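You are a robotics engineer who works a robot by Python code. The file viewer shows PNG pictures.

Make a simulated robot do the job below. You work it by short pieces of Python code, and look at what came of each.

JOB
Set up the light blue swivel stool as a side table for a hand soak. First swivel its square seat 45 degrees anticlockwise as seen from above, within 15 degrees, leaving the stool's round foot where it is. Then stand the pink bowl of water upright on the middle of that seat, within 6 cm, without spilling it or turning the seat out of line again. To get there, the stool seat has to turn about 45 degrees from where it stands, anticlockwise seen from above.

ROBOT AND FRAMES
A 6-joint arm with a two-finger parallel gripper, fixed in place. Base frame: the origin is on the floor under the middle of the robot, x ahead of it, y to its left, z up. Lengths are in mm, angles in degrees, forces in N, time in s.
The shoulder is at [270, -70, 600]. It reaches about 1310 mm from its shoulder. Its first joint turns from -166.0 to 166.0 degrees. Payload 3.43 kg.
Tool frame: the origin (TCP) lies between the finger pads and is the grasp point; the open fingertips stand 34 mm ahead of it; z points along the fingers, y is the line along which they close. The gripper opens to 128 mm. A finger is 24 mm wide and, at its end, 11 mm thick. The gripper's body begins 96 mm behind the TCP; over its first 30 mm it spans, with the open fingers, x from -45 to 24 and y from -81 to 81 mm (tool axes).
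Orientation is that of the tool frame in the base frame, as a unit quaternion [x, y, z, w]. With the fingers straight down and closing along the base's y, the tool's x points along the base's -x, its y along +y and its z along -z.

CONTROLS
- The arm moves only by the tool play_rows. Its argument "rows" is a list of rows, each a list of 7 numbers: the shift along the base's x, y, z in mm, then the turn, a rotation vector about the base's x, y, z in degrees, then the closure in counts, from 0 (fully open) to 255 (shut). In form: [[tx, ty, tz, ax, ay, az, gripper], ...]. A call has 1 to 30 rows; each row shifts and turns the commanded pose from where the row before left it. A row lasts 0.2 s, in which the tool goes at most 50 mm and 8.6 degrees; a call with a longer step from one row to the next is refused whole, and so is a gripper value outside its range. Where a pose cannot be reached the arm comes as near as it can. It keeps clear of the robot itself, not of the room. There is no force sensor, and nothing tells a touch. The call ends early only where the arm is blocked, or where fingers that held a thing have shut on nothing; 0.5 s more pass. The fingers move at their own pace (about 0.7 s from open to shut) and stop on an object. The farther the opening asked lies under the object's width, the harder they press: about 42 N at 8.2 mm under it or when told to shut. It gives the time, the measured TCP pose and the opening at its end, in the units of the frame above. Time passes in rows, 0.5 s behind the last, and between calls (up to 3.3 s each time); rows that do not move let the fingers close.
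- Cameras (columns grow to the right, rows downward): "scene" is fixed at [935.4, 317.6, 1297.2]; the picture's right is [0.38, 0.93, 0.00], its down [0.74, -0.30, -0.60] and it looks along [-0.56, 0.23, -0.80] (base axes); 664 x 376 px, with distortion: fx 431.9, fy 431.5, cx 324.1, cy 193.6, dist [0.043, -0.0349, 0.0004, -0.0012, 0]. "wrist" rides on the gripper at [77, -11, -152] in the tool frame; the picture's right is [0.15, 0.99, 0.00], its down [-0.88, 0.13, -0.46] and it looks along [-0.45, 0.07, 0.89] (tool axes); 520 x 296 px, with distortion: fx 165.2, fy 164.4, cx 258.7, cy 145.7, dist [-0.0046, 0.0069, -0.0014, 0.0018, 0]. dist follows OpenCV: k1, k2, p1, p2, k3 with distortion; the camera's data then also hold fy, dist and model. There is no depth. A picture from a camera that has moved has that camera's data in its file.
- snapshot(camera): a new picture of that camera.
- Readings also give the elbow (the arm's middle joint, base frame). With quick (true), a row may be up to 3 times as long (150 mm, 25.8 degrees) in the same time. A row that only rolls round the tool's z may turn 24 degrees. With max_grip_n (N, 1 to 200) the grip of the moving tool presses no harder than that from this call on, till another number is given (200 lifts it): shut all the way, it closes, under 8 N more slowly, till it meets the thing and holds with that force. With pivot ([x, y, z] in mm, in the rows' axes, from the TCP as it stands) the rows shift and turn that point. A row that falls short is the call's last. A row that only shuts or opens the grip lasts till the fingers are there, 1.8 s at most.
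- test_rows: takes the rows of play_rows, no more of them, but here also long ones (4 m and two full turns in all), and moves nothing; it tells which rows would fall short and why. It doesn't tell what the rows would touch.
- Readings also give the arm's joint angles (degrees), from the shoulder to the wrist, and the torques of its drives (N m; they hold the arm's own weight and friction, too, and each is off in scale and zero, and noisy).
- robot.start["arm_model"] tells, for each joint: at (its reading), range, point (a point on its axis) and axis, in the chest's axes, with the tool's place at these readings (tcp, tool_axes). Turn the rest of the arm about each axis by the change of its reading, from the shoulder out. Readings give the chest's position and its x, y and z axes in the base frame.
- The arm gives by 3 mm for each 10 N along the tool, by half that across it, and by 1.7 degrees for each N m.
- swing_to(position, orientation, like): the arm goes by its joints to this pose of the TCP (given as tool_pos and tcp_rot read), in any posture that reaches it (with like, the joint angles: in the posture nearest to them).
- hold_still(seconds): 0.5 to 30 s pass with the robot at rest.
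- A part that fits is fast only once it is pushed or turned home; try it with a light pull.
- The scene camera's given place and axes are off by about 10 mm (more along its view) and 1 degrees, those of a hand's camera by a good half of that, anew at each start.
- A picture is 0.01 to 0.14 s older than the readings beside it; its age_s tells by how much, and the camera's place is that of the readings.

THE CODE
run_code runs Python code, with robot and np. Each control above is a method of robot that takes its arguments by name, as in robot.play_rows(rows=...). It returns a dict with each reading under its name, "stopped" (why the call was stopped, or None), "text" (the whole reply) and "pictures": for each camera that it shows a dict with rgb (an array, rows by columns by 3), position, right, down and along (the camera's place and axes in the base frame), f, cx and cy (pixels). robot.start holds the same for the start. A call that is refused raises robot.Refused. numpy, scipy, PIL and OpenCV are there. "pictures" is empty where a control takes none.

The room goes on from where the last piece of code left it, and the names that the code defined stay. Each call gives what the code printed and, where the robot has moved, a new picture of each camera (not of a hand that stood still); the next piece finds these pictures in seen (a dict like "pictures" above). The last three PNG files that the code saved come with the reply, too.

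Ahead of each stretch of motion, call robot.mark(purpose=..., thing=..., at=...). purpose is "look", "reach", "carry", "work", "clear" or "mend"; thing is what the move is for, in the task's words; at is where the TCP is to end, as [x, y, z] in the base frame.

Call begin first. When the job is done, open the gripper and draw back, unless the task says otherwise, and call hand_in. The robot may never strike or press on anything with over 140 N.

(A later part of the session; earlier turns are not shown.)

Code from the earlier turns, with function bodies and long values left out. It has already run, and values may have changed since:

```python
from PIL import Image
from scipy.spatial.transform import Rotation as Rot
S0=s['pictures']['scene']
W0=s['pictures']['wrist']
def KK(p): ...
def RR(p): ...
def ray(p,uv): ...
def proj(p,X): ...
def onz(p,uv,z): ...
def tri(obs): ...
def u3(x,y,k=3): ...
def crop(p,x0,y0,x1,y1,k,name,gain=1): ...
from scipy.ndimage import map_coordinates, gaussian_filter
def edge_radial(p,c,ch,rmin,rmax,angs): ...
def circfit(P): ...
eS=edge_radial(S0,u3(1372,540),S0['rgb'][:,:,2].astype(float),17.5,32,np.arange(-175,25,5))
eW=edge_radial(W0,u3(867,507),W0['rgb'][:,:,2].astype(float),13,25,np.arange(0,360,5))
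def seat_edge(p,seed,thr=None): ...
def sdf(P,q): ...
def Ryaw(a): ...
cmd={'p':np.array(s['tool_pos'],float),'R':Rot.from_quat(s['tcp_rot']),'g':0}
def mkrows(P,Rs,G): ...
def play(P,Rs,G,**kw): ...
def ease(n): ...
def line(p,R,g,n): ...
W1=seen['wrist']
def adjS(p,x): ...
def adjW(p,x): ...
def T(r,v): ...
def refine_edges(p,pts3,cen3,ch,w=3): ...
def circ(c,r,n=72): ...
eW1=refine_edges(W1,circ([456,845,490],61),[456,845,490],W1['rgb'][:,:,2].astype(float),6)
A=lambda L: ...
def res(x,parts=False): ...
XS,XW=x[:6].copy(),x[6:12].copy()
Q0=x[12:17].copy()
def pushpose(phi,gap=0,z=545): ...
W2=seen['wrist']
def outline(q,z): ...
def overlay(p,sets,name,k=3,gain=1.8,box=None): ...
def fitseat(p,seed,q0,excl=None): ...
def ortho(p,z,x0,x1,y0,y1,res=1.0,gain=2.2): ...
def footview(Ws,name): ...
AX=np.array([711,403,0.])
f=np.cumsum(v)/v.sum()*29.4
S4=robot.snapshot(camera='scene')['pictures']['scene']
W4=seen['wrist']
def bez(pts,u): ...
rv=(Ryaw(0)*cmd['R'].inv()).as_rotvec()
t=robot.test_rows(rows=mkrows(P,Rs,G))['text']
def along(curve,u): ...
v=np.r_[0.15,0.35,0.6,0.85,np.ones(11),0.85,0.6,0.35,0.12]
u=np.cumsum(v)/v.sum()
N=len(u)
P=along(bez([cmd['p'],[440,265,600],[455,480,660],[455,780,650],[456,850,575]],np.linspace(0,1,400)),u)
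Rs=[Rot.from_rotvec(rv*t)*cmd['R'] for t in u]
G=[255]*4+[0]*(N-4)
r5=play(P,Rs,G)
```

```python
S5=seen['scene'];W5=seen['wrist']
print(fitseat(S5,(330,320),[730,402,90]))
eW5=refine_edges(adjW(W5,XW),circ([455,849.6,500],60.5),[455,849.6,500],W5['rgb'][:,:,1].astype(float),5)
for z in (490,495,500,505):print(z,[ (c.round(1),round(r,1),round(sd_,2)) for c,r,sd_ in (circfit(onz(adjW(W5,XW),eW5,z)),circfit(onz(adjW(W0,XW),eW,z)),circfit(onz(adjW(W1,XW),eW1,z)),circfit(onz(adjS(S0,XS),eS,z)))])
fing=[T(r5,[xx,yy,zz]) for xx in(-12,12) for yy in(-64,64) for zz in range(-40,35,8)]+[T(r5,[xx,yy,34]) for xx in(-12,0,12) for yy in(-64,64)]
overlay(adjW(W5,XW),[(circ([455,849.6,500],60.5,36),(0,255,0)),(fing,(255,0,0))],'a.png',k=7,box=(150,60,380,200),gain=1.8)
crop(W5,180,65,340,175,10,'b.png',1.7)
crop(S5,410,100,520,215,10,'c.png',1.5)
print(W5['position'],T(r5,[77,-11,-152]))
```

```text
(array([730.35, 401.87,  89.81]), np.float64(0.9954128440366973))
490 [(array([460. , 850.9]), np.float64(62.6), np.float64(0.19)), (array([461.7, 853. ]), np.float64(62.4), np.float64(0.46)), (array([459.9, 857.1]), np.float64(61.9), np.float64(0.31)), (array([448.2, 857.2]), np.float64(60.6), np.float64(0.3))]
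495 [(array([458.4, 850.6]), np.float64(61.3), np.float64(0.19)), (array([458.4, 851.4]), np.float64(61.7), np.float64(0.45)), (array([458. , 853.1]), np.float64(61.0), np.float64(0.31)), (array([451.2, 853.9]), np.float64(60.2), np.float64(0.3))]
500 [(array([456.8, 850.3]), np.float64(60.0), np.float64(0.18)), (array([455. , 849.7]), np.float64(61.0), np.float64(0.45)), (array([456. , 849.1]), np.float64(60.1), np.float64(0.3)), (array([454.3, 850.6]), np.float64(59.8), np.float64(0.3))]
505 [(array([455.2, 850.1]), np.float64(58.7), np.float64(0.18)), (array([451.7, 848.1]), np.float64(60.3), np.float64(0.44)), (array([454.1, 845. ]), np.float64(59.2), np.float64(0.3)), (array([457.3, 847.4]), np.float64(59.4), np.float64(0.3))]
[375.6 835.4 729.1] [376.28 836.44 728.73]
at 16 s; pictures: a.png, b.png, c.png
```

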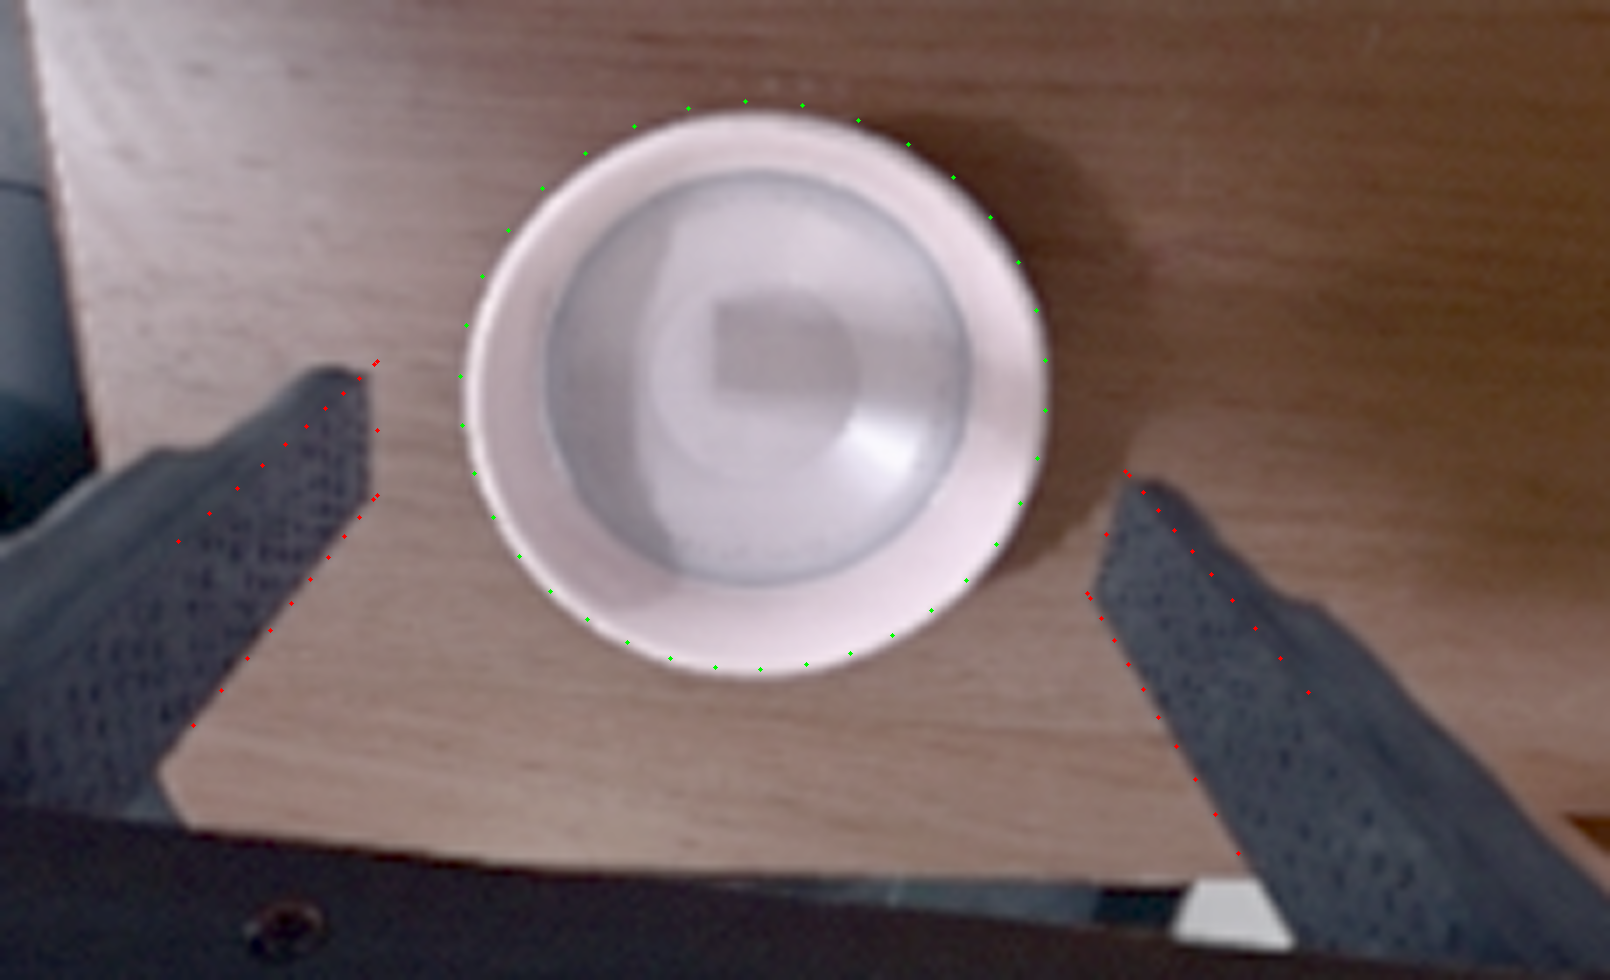

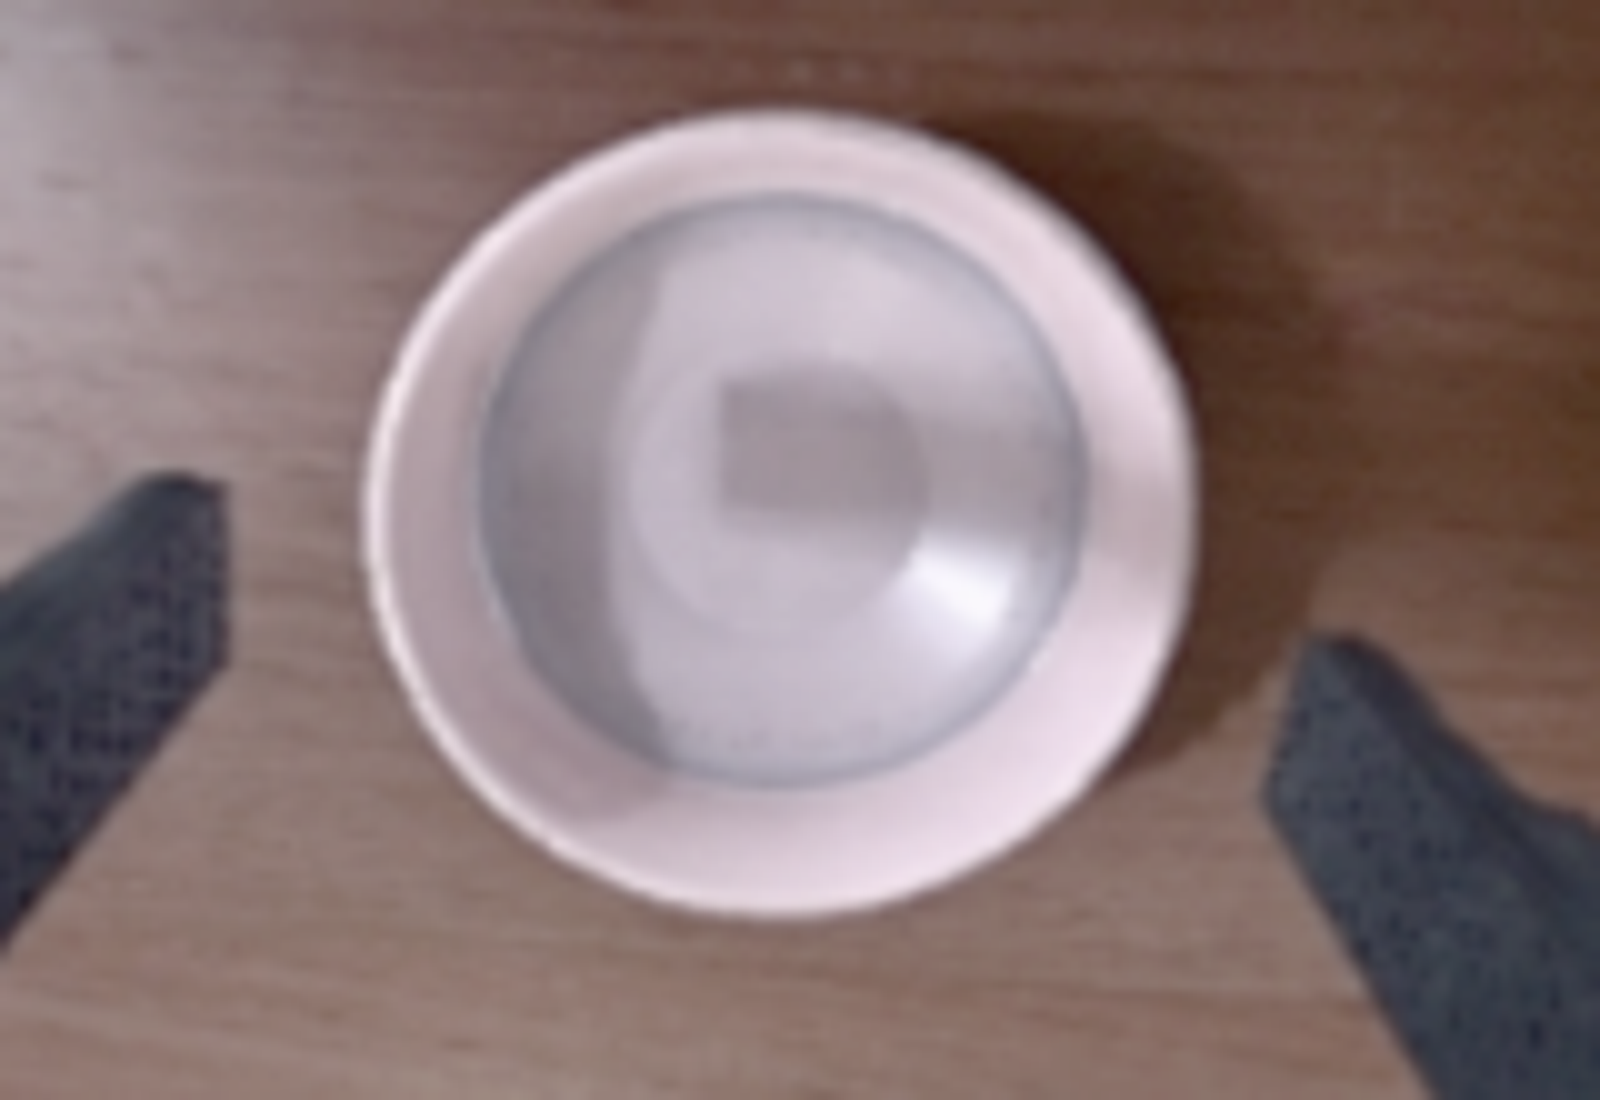

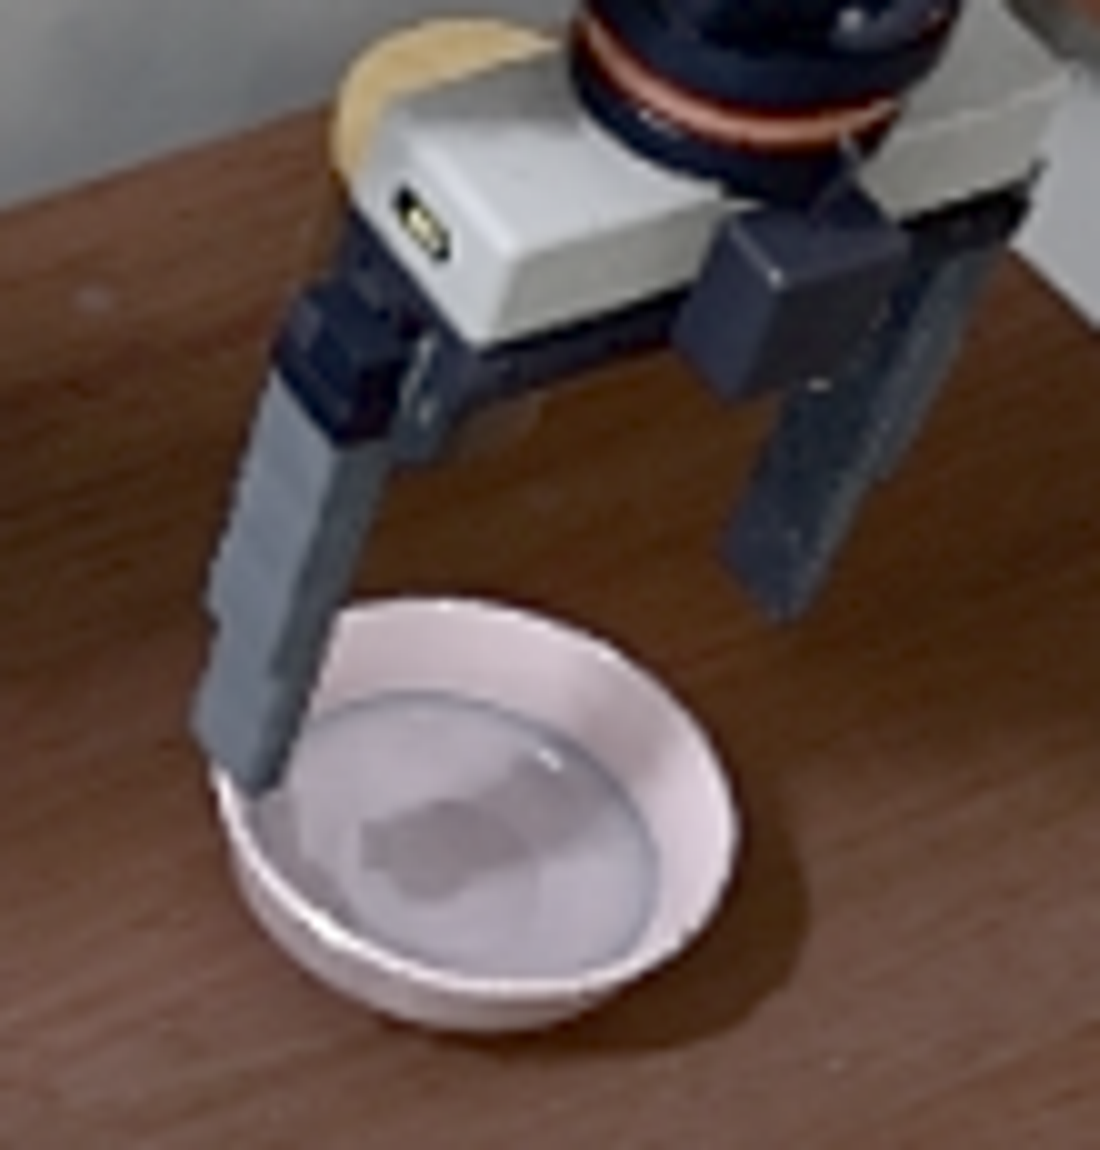

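```python
robot.mark(purpose='reach',thing='pink bowl of water',at=[456.5,850.6,506])
r6=play(*line([459,852.3,538],Ryaw(0),0,4))
W6=robot.snapshot(camera='wrist')['pictures']['wrist']
eW6=refine_edges(adjW(W6,XW),circ([456.7,850.4,500],60),[456.7,850.4,500],W6['rgb'][:,:,1].astype(float),3)
for z in (497,500,503):print(z,circfit(onz(adjW(W6,XW),eW6,z)))
crop(W6,180,70,340,195,9,'b.png',1.7)
```

```text
time_s: 17.5
tool_pos: [456.6, 851.8, 538.1]
tcp_rot: [0.001, 1.0, 0.003, 0.0]
opening: 127.9
joint angles: [-78.5, 50.0, 0.0, 61.9, 0.1, 67.7, 78.6]
joint torques: [0.2, -59.25, -0.63, -14.14, -0.14, 0.06, -0.04]
elbow: [362.2, 388.3, 934.3]
joints allow a turn about the tool's z of: [90.0, -250.0]
chest position: [271.2, 0.5, 598.9]
chest axes: [[1.0, 0.0, -0.0014], [0.0, 1.0, -0.0025], [0.0014, 0.0025, 1.0]]
stopped None cmd [459.  852.3 538. ] rot err [ 0.34  0.   -0.11]
497 (array([457.64, 850.87]), np.float64(60.96545525134547), np.float64(0.51160755320267))
500 (array([456.53, 850.71]), np.float64(60.042199839647836), np.float64(0.5038598140901808))
503 (array([455.43, 850.55]), np.float64(59.11894442794607), np.float64(0.49611207497769005))
at 18 s; pictures: scene, wrist, b.png
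```

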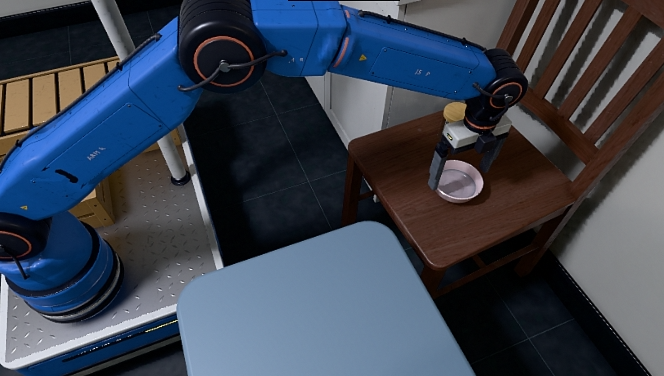

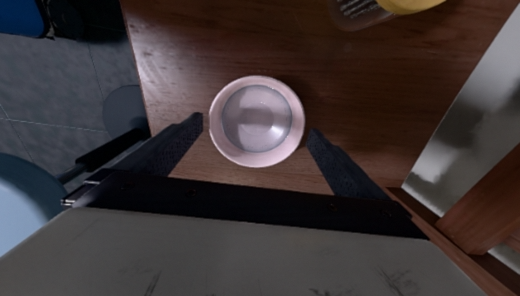

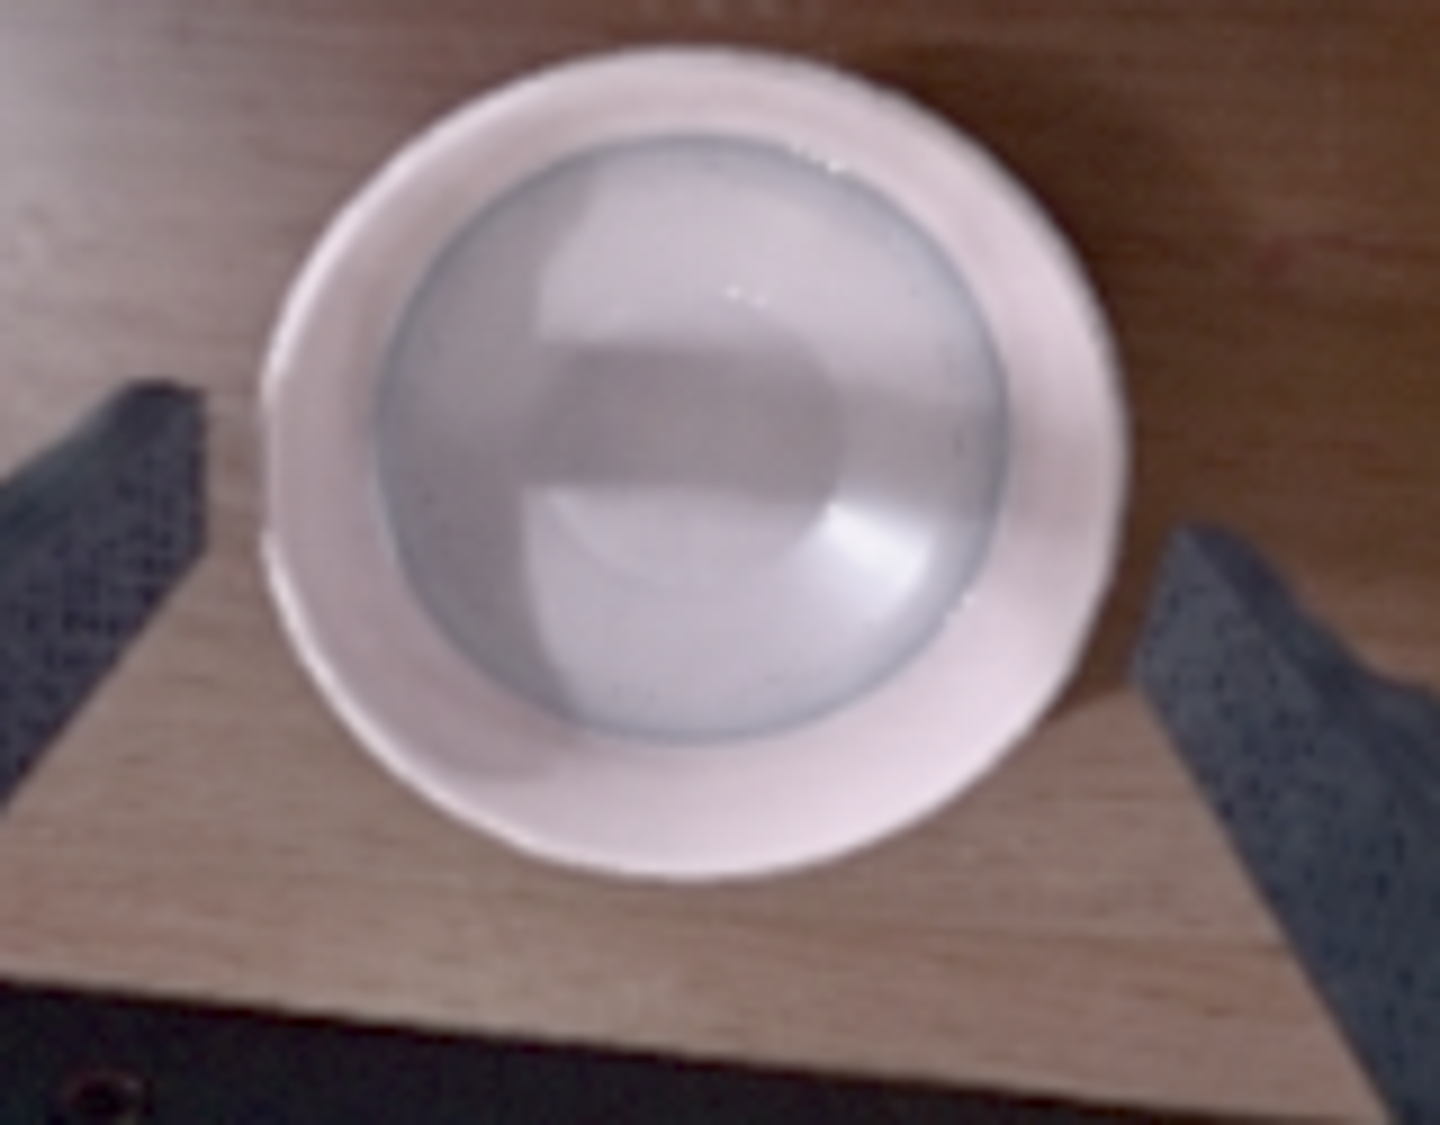

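```python
robot.mark(purpose='reach',thing='pink bowl of water',at=[456.5,850.7,506])
P,Rs,G=line([459,851.5,506],Ryaw(0),0,5)
r7=play(P+[P[-1]],Rs+[Rs[-1]],G+[255],max_grip_n=28)
W7=robot.snapshot(camera='wrist')['pictures']['wrist']
crop(W7,180,65,340,200,8,'b.png',1.7)
```

```text
time_s: 20.0
tool_pos: [457.6, 850.3, 507.9]
tcp_rot: [0.001, 1.0, 0.002, -0.001]
opening: 116.4
joint angles: [-78.5, 51.2, 0.0, 63.4, 0.2, 65.1, 78.5]
joint torques: [-0.86, -59.21, -0.47, -14.69, -0.37, 0.26, 0.13]
elbow: [363.8, 395.3, 923.8]
joints allow a turn about the tool's z of: [90.0, -250.0]
chest position: [271.2, 0.5, 598.9]
chest axes: [[1.0, -0.0001, -0.0014], [0.0001, 1.0, -0.0025], [0.0014, 0.0025, 1.0]]
stopped None cmd [459.  851.5 506. ] rot err [ 0.23  0.11 -0.11]
at 20 s; pictures: scene, wrist, b.png
```

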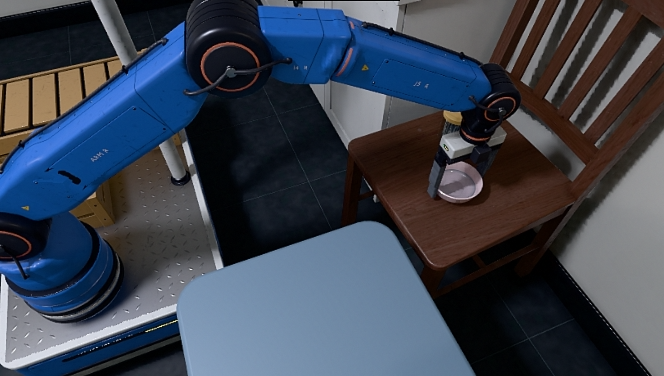

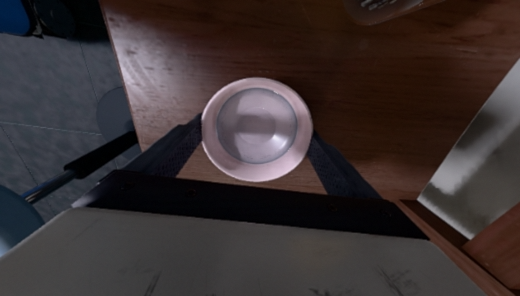

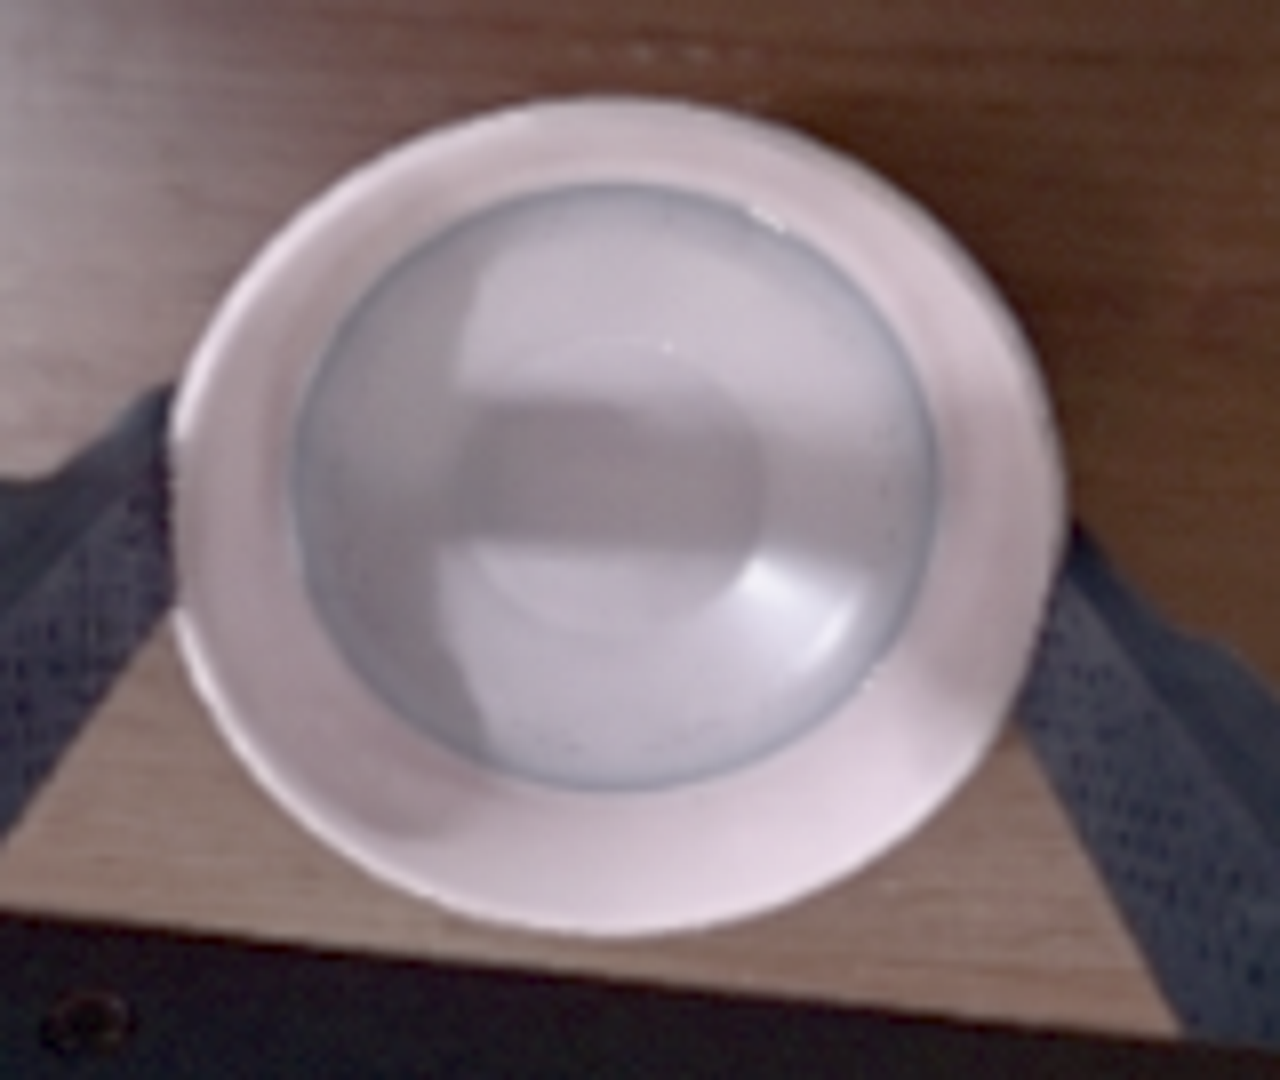

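```python
def hp(o):
    g=o.astype(float).mean(2);return gaussian_filter(g,1.5)-gaussian_filter(g,6)
for pair,box in (((W0,W5),(330,500,705,770)),((W1,W5),(480,590,705,775)),((W5,W7),(350,520,700,745))):
    sc=[]
    for z in range(440,472,2):
        a,b=[hp(ortho(adjW(w,XW),z,*box))[6:-6,6:-6].ravel() for w in pair];sc.append((round(np.corrcoef(a,b)[0,1],2),z))
    print(sorted(sc)[::-1][:4])
robot.mark(purpose='carry',thing='pink bowl of water',at=[727,402,612])
r8=play(*line([459,851.5,548],Ryaw(0),255,7))
W8=robot.snapshot(camera='wrist')['pictures']['wrist']
crop(W8,180,65,340,200,8,'b.png',1.7)
```

```text
[(np.float64(0.29), 452), (np.float64(0.28), 450), (np.float64(0.26), 454), (np.float64(0.25), 448)]
[(np.float64(0.18), 462), (np.float64(0.18), 460), (np.float64(0.17), 464), (np.float64(0.16), 458)]
[(np.float64(0.57), 440), (np.float64(0.56), 442), (np.float64(0.55), 444), (np.float64(0.54), 446)]
time_s: 21.7
tool_pos: [457.5, 850.3, 548.4]
tcp_rot: [0.001, 1.0, 0.001, -0.002]
opening: 116.4
joint angles: [-78.5, 49.7, 0.0, 61.2, 0.1, 68.9, 78.6]
joint torques: [-1.49, -61.54, -0.45, -15.82, -0.05, 0.06, -0.01]
elbow: [365.4, 385.2, 934.3]
joints allow a turn about the tool's z of: [90.0, -250.0]
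chest position: [271.3, 0.6, 598.9]
chest axes: [[1.0, 0.0, -0.0014], [0.0, 1.0, -0.0027], [0.0014, 0.0027, 1.0]]
stopped None cmd [459.  851.5 548. ] rot err [ 0.11  0.23 -0.11]
at 22 s; pictures: scene, wrist, b.png
```

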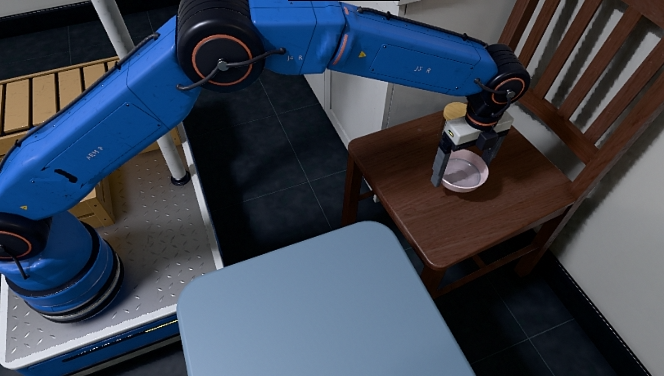

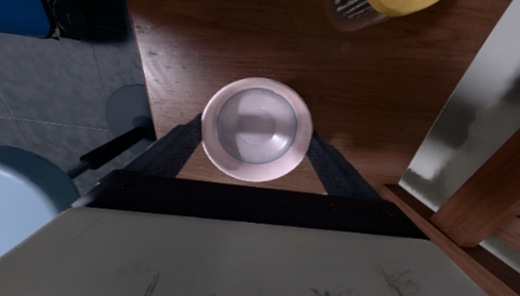

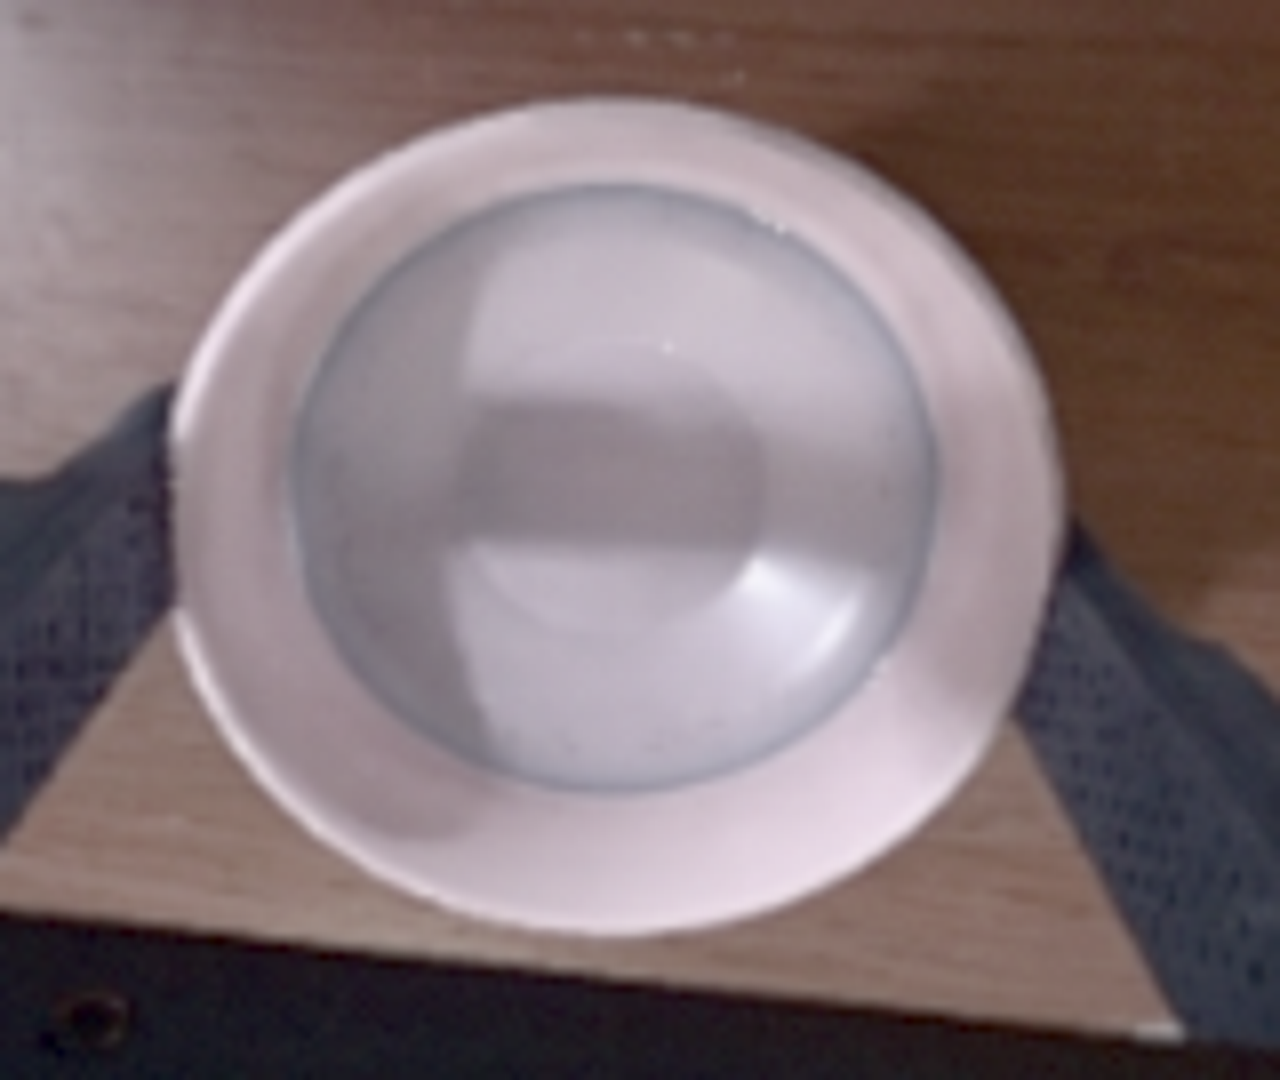

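```python
N=30
P=along(bez([cmd['p'],[459,851,700],[540,720,720],[715,425,700],[729,403,648]],np.linspace(0,1,400)),ease(N))
print(np.array(P).round(0)[::2].tolist())
t=robot.test_rows(rows=mkrows(P,[Ryaw(0)]*N,[255]*N))['text'];print(t)
assert 'every row' in t and all(p[2]>645 for p in P if p[1]<720)
robot.mark(purpose='carry',thing='pink bowl of water',at=[728,402,612])
r9=play(P,[Ryaw(0)]*N,[255]*N)
```

```text
[[459.0, 851.0, 550.0], [459.0, 851.0, 563.0], [462.0, 847.0, 588.0], [470.0, 834.0, 622.0], [488.0, 804.0, 654.0], [514.0, 761.0, 677.0], [544.0, 710.0, 690.0], [577.0, 656.0, 695.0], [610.0, 602.0, 696.0], [641.0, 550.0, 693.0], [669.0, 503.0, 687.0], [693.0, 463.0, 679.0], [711.0, 432.0, 669.0], [724.0, 412.0, 658.0], [729.0, 404.0, 649.0]]
every row is in reach
time_s: 28.1
tool_pos: [728.5, 402.7, 649.0]
tcp_rot: [0.001, 1.0, 0.001, -0.002]
opening: 116.4
joint angles: [-45.9, 18.3, 0.0, 104.5, 0.1, 57.0, 45.9]
joint torques: [-1.03, -36.08, 0.01, -14.39, -0.12, 0.03, 0.05]
elbow: [422.0, 90.6, 1129.9]
joints allow a turn about the tool's z of: [120.0, -210.0]
chest position: [271.3, 0.3, 597.9]
chest axes: [[1.0, 0.0, -0.0017], [0.0, 1.0, -0.0008], [0.0017, 0.0008, 1.0]]
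stopped None cmd [729. 403. 648.] rot err [ 0.11  0.23 -0.11]
at 28 s; pictures: scene, wrist
```

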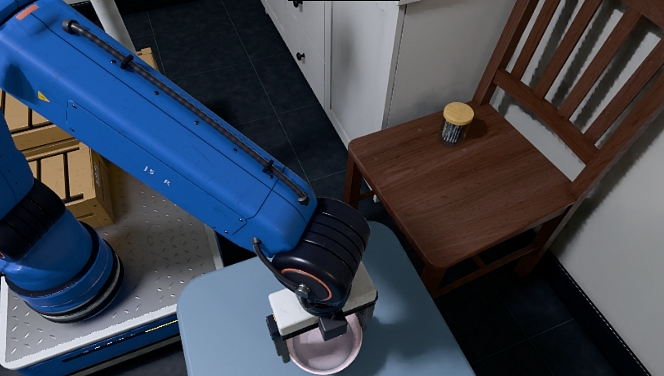

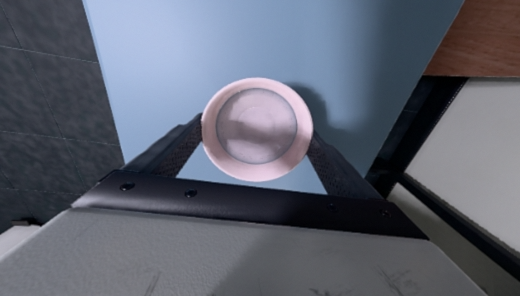

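```python
S9=seen['scene'];W9=seen['wrist']
def side_edges(p,z,xs):
    out=[]
    ch=p['rgb'][:,:,2].astype(float)
    for y0,sg in((184,-1),(620,1)):
        ys=[]
        for xx in xs:
            yy=y0+sg*np.arange(-30,30,0.2);uv=proj(p,np.c_[np.full(len(yy),xx),yy,np.full(len(yy),z)])
            v=map_coordinates(ch,[uv[:,1],uv[:,0]],order=3,mode='nearest');ys.append(yy[np.argmin(np.gradient(gaussian_filter(v,4)))])
        out.append(np.median(ys))
    return np.array(out)
for z in (552,556,560,564,568):
    a=side_edges(adjW(W9,XW),z,range(640,780,10));b=side_edges(adjS(S5,XS),z,range(590,670,10));print(z,a,np.diff(a),b,np.diff(b))
def sweep(pa,pb,box,zs):
    sc=[]
    for z in zs:
        a,b=[hp(ortho(w,z,*box))[6:-6,6:-6].ravel() for w in (pa,pb)];sc.append((float(round(np.corrcoef(a,b)[0,1],2)),z))
    print(sorted(sc)[::-1][:4])
for w in (W5,W6,W7,W8):
    sweep(adjS(S9,XS),adjW(w,XW),(335,395,720,890),range(436,474,1))
    sweep(adjS(S9,XS),adjW(w,XW),(370,470,950,1040),range(436,474,1))
Image.fromarray(np.hstack([ortho(p,455,200,660,660,1100,0.8) for p in (adjS(S9,XS),adjW(W5,XW),adjW(W0,XW))])).save('a.png')
crop(W9,0,0,520,296,3,'b.png',1.3)
```

```text
552 [180.2 624. ] [443.8] [183.9 622.5] [438.6]
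556 [183.7 620.2] [436.5] [184.6 621. ] [436.4]
560 [187.  616.6] [429.6] [185.2 619.3] [434.1]
564 [190.4 613. ] [422.6] [186.  617.8] [431.8]
568 [193.8 609.3] [415.5] [186.7 616.2] [429.5]
[(0.88, 459), (0.87, 460), (0.85, 458), (0.82, 461)]
[(0.7, 458), (0.7, 457), (0.61, 459), (0.6, 456)]
[(0.7, 458), (0.69, 459), (0.67, 457), (0.66, 460)]
[(0.82, 457), (0.78, 456), (0.76, 458), (0.63, 455)]
[(0.14, 459), (0.14, 458), (0.13, 457), (0.12, 460)]
[(0.83, 457), (0.8, 456), (0.74, 458), (0.65, 455)]
[(0.68, 460), (0.67, 461), (0.66, 459), (0.64, 462)]
[(0.76, 459), (0.73, 458), (0.7, 460), (0.6, 457)]
at 28 s; pictures: a.png, b.png
```

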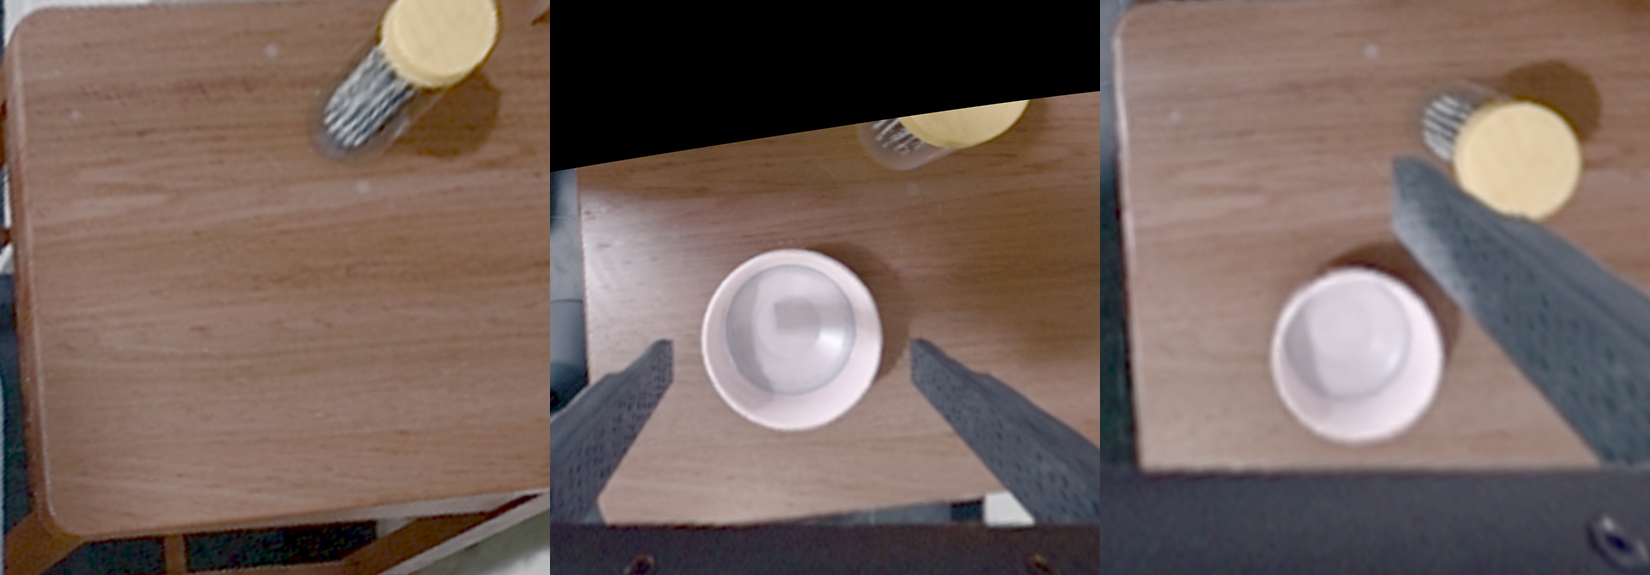

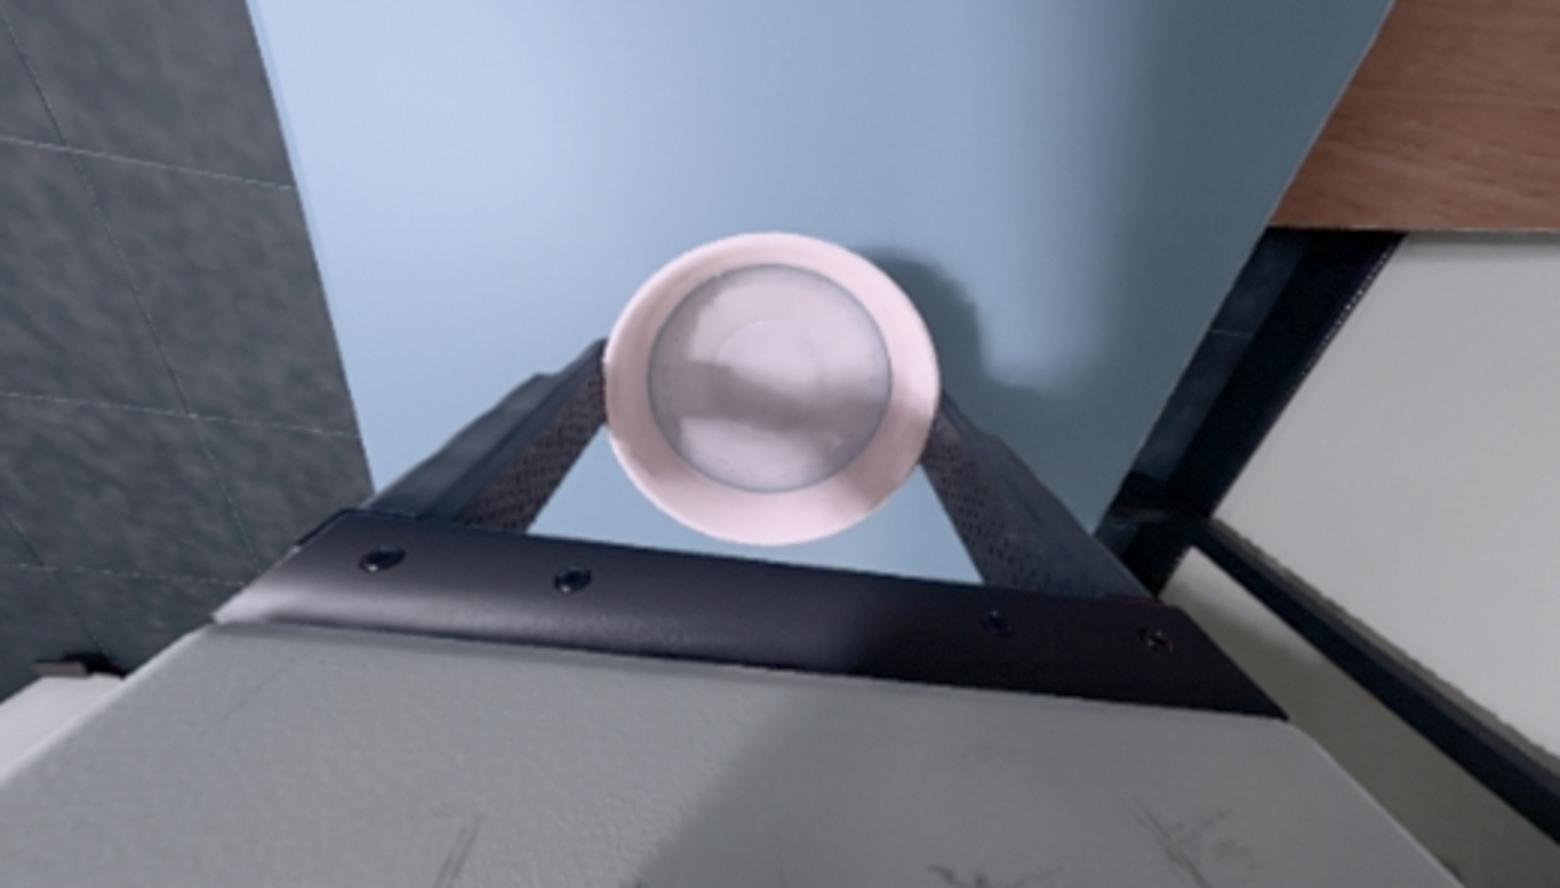

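```python
robot.mark(purpose='carry',thing='pink bowl of water',at=[729,403,610])
zs=[646,641,634,627,621,617,614,612,610.3,609,608]
r10=play([[729,403,z] for z in zs],[Ryaw(0)]*len(zs),[255]*len(zs))
```

```text
time_s: 30.4
tool_pos: [727.8, 402.0, 612.2]
tcp_rot: [0.0, 1.0, 0.003, -0.002]
opening: 116.4
joint angles: [-45.9, 20.1, 0.0, 106.7, 0.3, 53.0, 45.8]
joint torques: [1.03, -33.15, -0.8, -10.27, -0.52, 0.52, -0.03]
elbow: [435.9, 100.4, 1123.4]
joints allow a turn about the tool's z of: [120.0, -210.0]
chest position: [271.2, 0.3, 598.0]
chest axes: [[1.0, 0.0, -0.0015], [0.0, 1.0, -0.0007], [0.0015, 0.0007, 1.0]]
stopped None cmd [729. 403. 608.] rot err [0.34 0.23 0.  ]
at 30 s; pictures: scene, wrist
```

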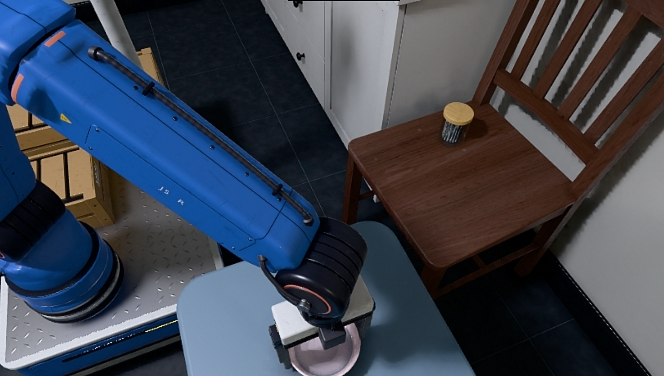

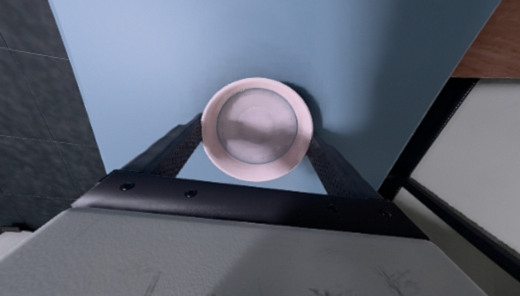

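```python
robot.mark(purpose='clear',thing='pink bowl of water',at=[620,400,790])
r11=play([cmd['p']],[cmd['R']],[0])
assert r11['opening']>126
p0=cmd['p'].copy()
P=[p0+[0,0,d] for d in (4,13,26,42,62)]
v=np.array([26,32,34,32,24,14,5.]);P+=along(bez([P[-1],[729,403,770],[620,400,790]],np.linspace(0,1,200)),np.cumsum(v)/v.sum())
r12=play(P,[Ryaw(0)]*len(P),[0]*len(P))
```

```text
time_s: 31.2
tool_pos: [727.7, 401.6, 609.3]
tcp_rot: [0.0, 1.0, 0.002, -0.003]
opening: 127.9
joint angles: [-45.8, 20.2, 0.0, 106.9, 0.4, 52.8, 45.7]
joint torques: [-0.39, -36.67, -0.86, -12.7, -0.15, 0.07, -0.04]
elbow: [435.7, 103.5, 1122.6]
joints allow a turn about the tool's z of: [120.0, -210.0]
chest position: [271.3, 0.4, 597.9]
chest axes: [[1.0, 0.0, -0.0017], [0.0, 1.0, -0.0008], [0.0017, 0.0008, 1.0]]
stopped None cmd [729. 403. 608.] rot err [0.23 0.34 0.  ]
time_s: 34.0
tool_pos: [619.1, 400.4, 790.3]
tcp_rot: [0.0, 1.0, 0.002, 0.0]
opening: 127.9
joint angles: [-53.5, 6.3, 0.0, 103.1, 0.0, 70.3, 53.5]
joint torques: [-0.04, -25.49, -0.39, -15.35, -0.03, 0.2, -0.1]
elbow: [332.4, 17.0, 1165.1]
joints allow a turn about the tool's z of: [110.0, -220.0]
chest position: [271.2, 0.2, 598.0]
chest axes: [[1.0, 0.0, -0.0014], [0.0, 1.0, -0.0005], [0.0014, 0.0005, 1.0]]
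stopped None cmd [620. 400. 790.] rot err [0.23 0.   0.  ]
at 34 s; pictures: scene, wrist
```

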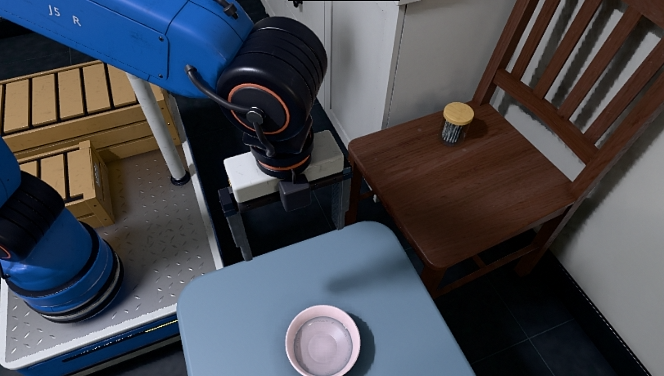

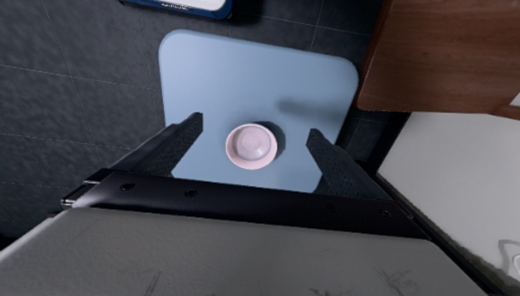

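```python
SF=seen['scene'];WF=seen['wrist']
qf=fitseat(SF,(240,330),[730,402,90]);print('seat',qf,'turn',qf[0][2]-45.14)
e=refine_edges(adjW(WF,XW),circ([727,402,604],60),[727,402,604],WF['rgb'][:,:,0].astype(float),3)
print('bowl',circfit(onz(adjW(WF,XW),e,604)))
overlay(adjW(WF,XW),[(outline(np.r_[qf[0],Q0[3:]],557),(255,0,0)),(circ([727,402,604],60,24),(0,255,0))],'a.png',gain=1.3)
footview([W2,W4],'b.png')
```

```text
seat (array([730.53, 401.66,  89.83]), np.float64(0.6098310291858678)) turn 44.69163043357119
bowl (array([728.17, 401.58]), np.float64(60.65980337391064), np.float64(0.32363956267234617))
at 34 s; pictures: a.png, b.png
```

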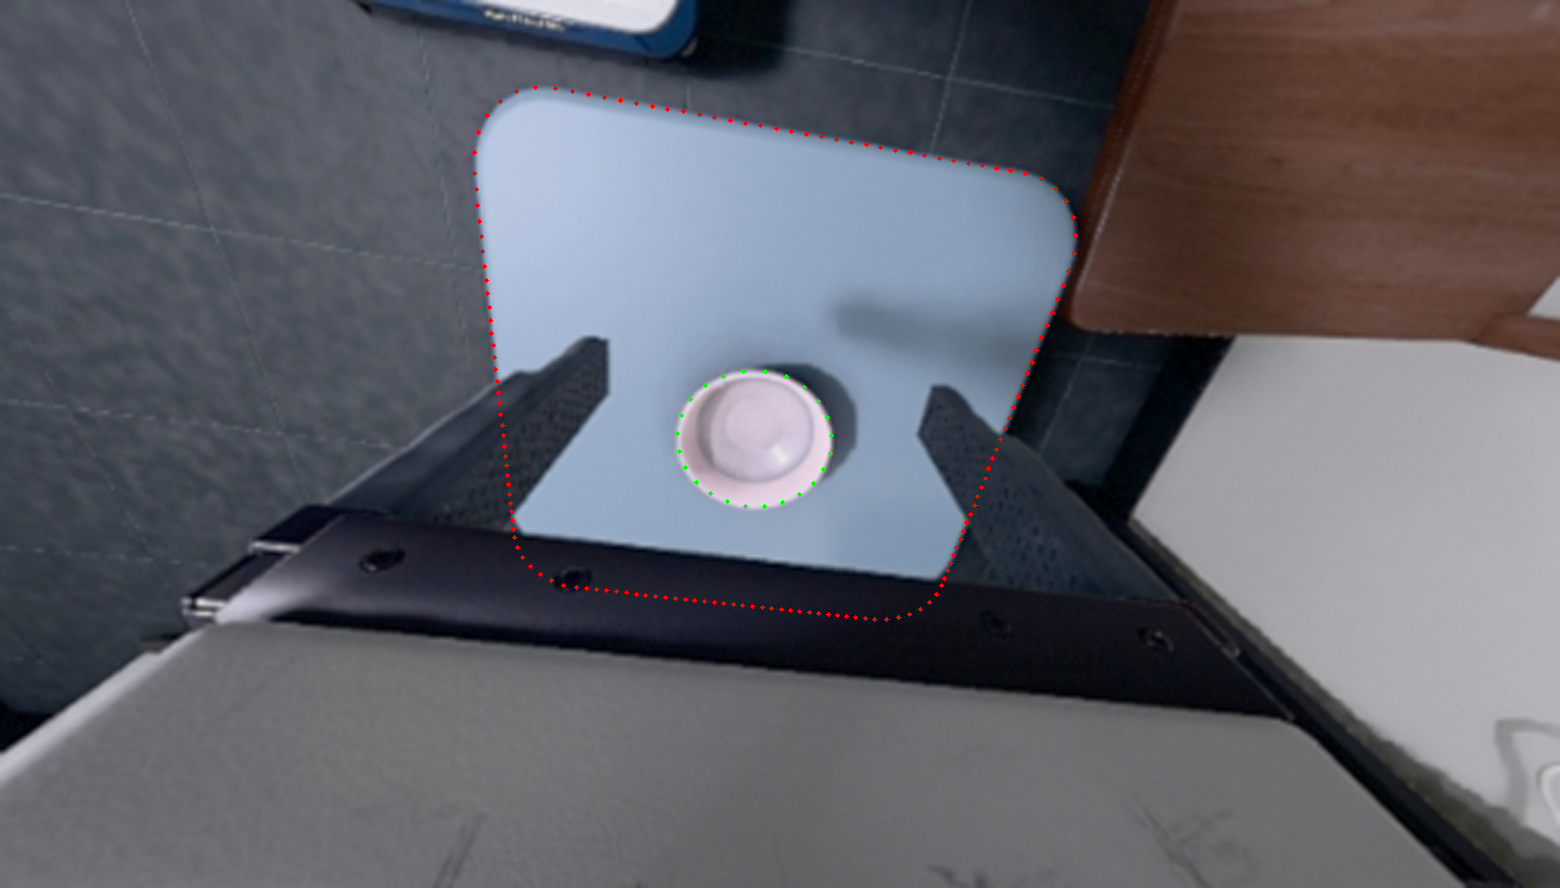

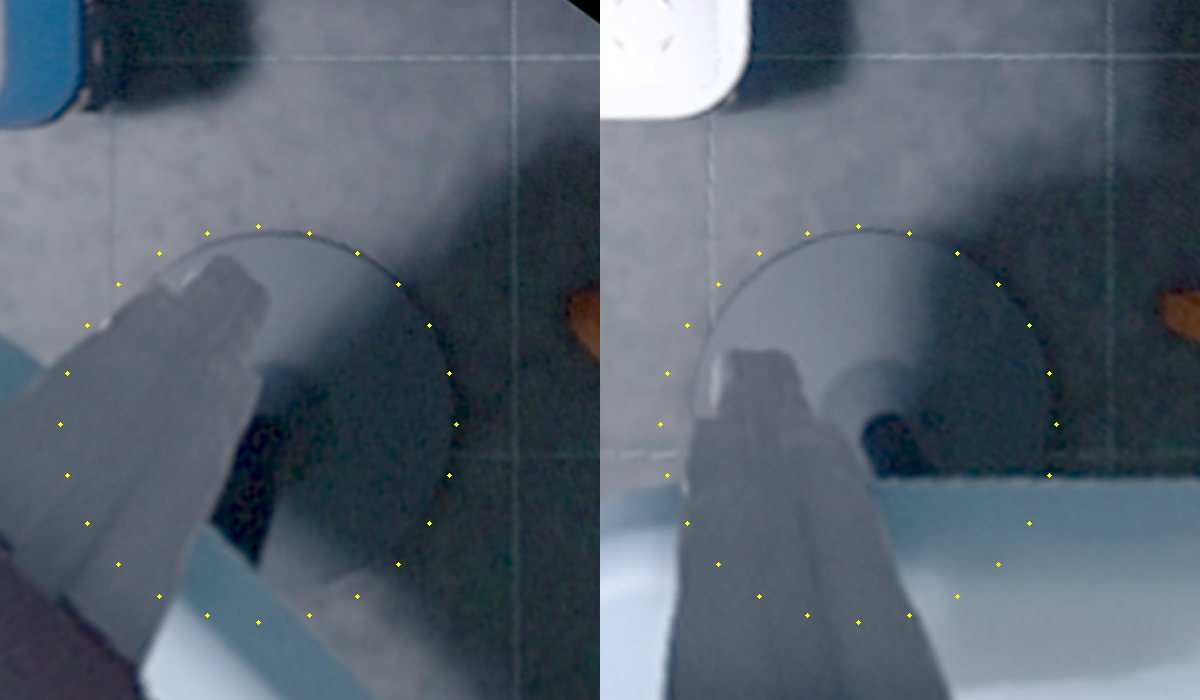

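Request:
hand_in()

```text
Handed in.
```

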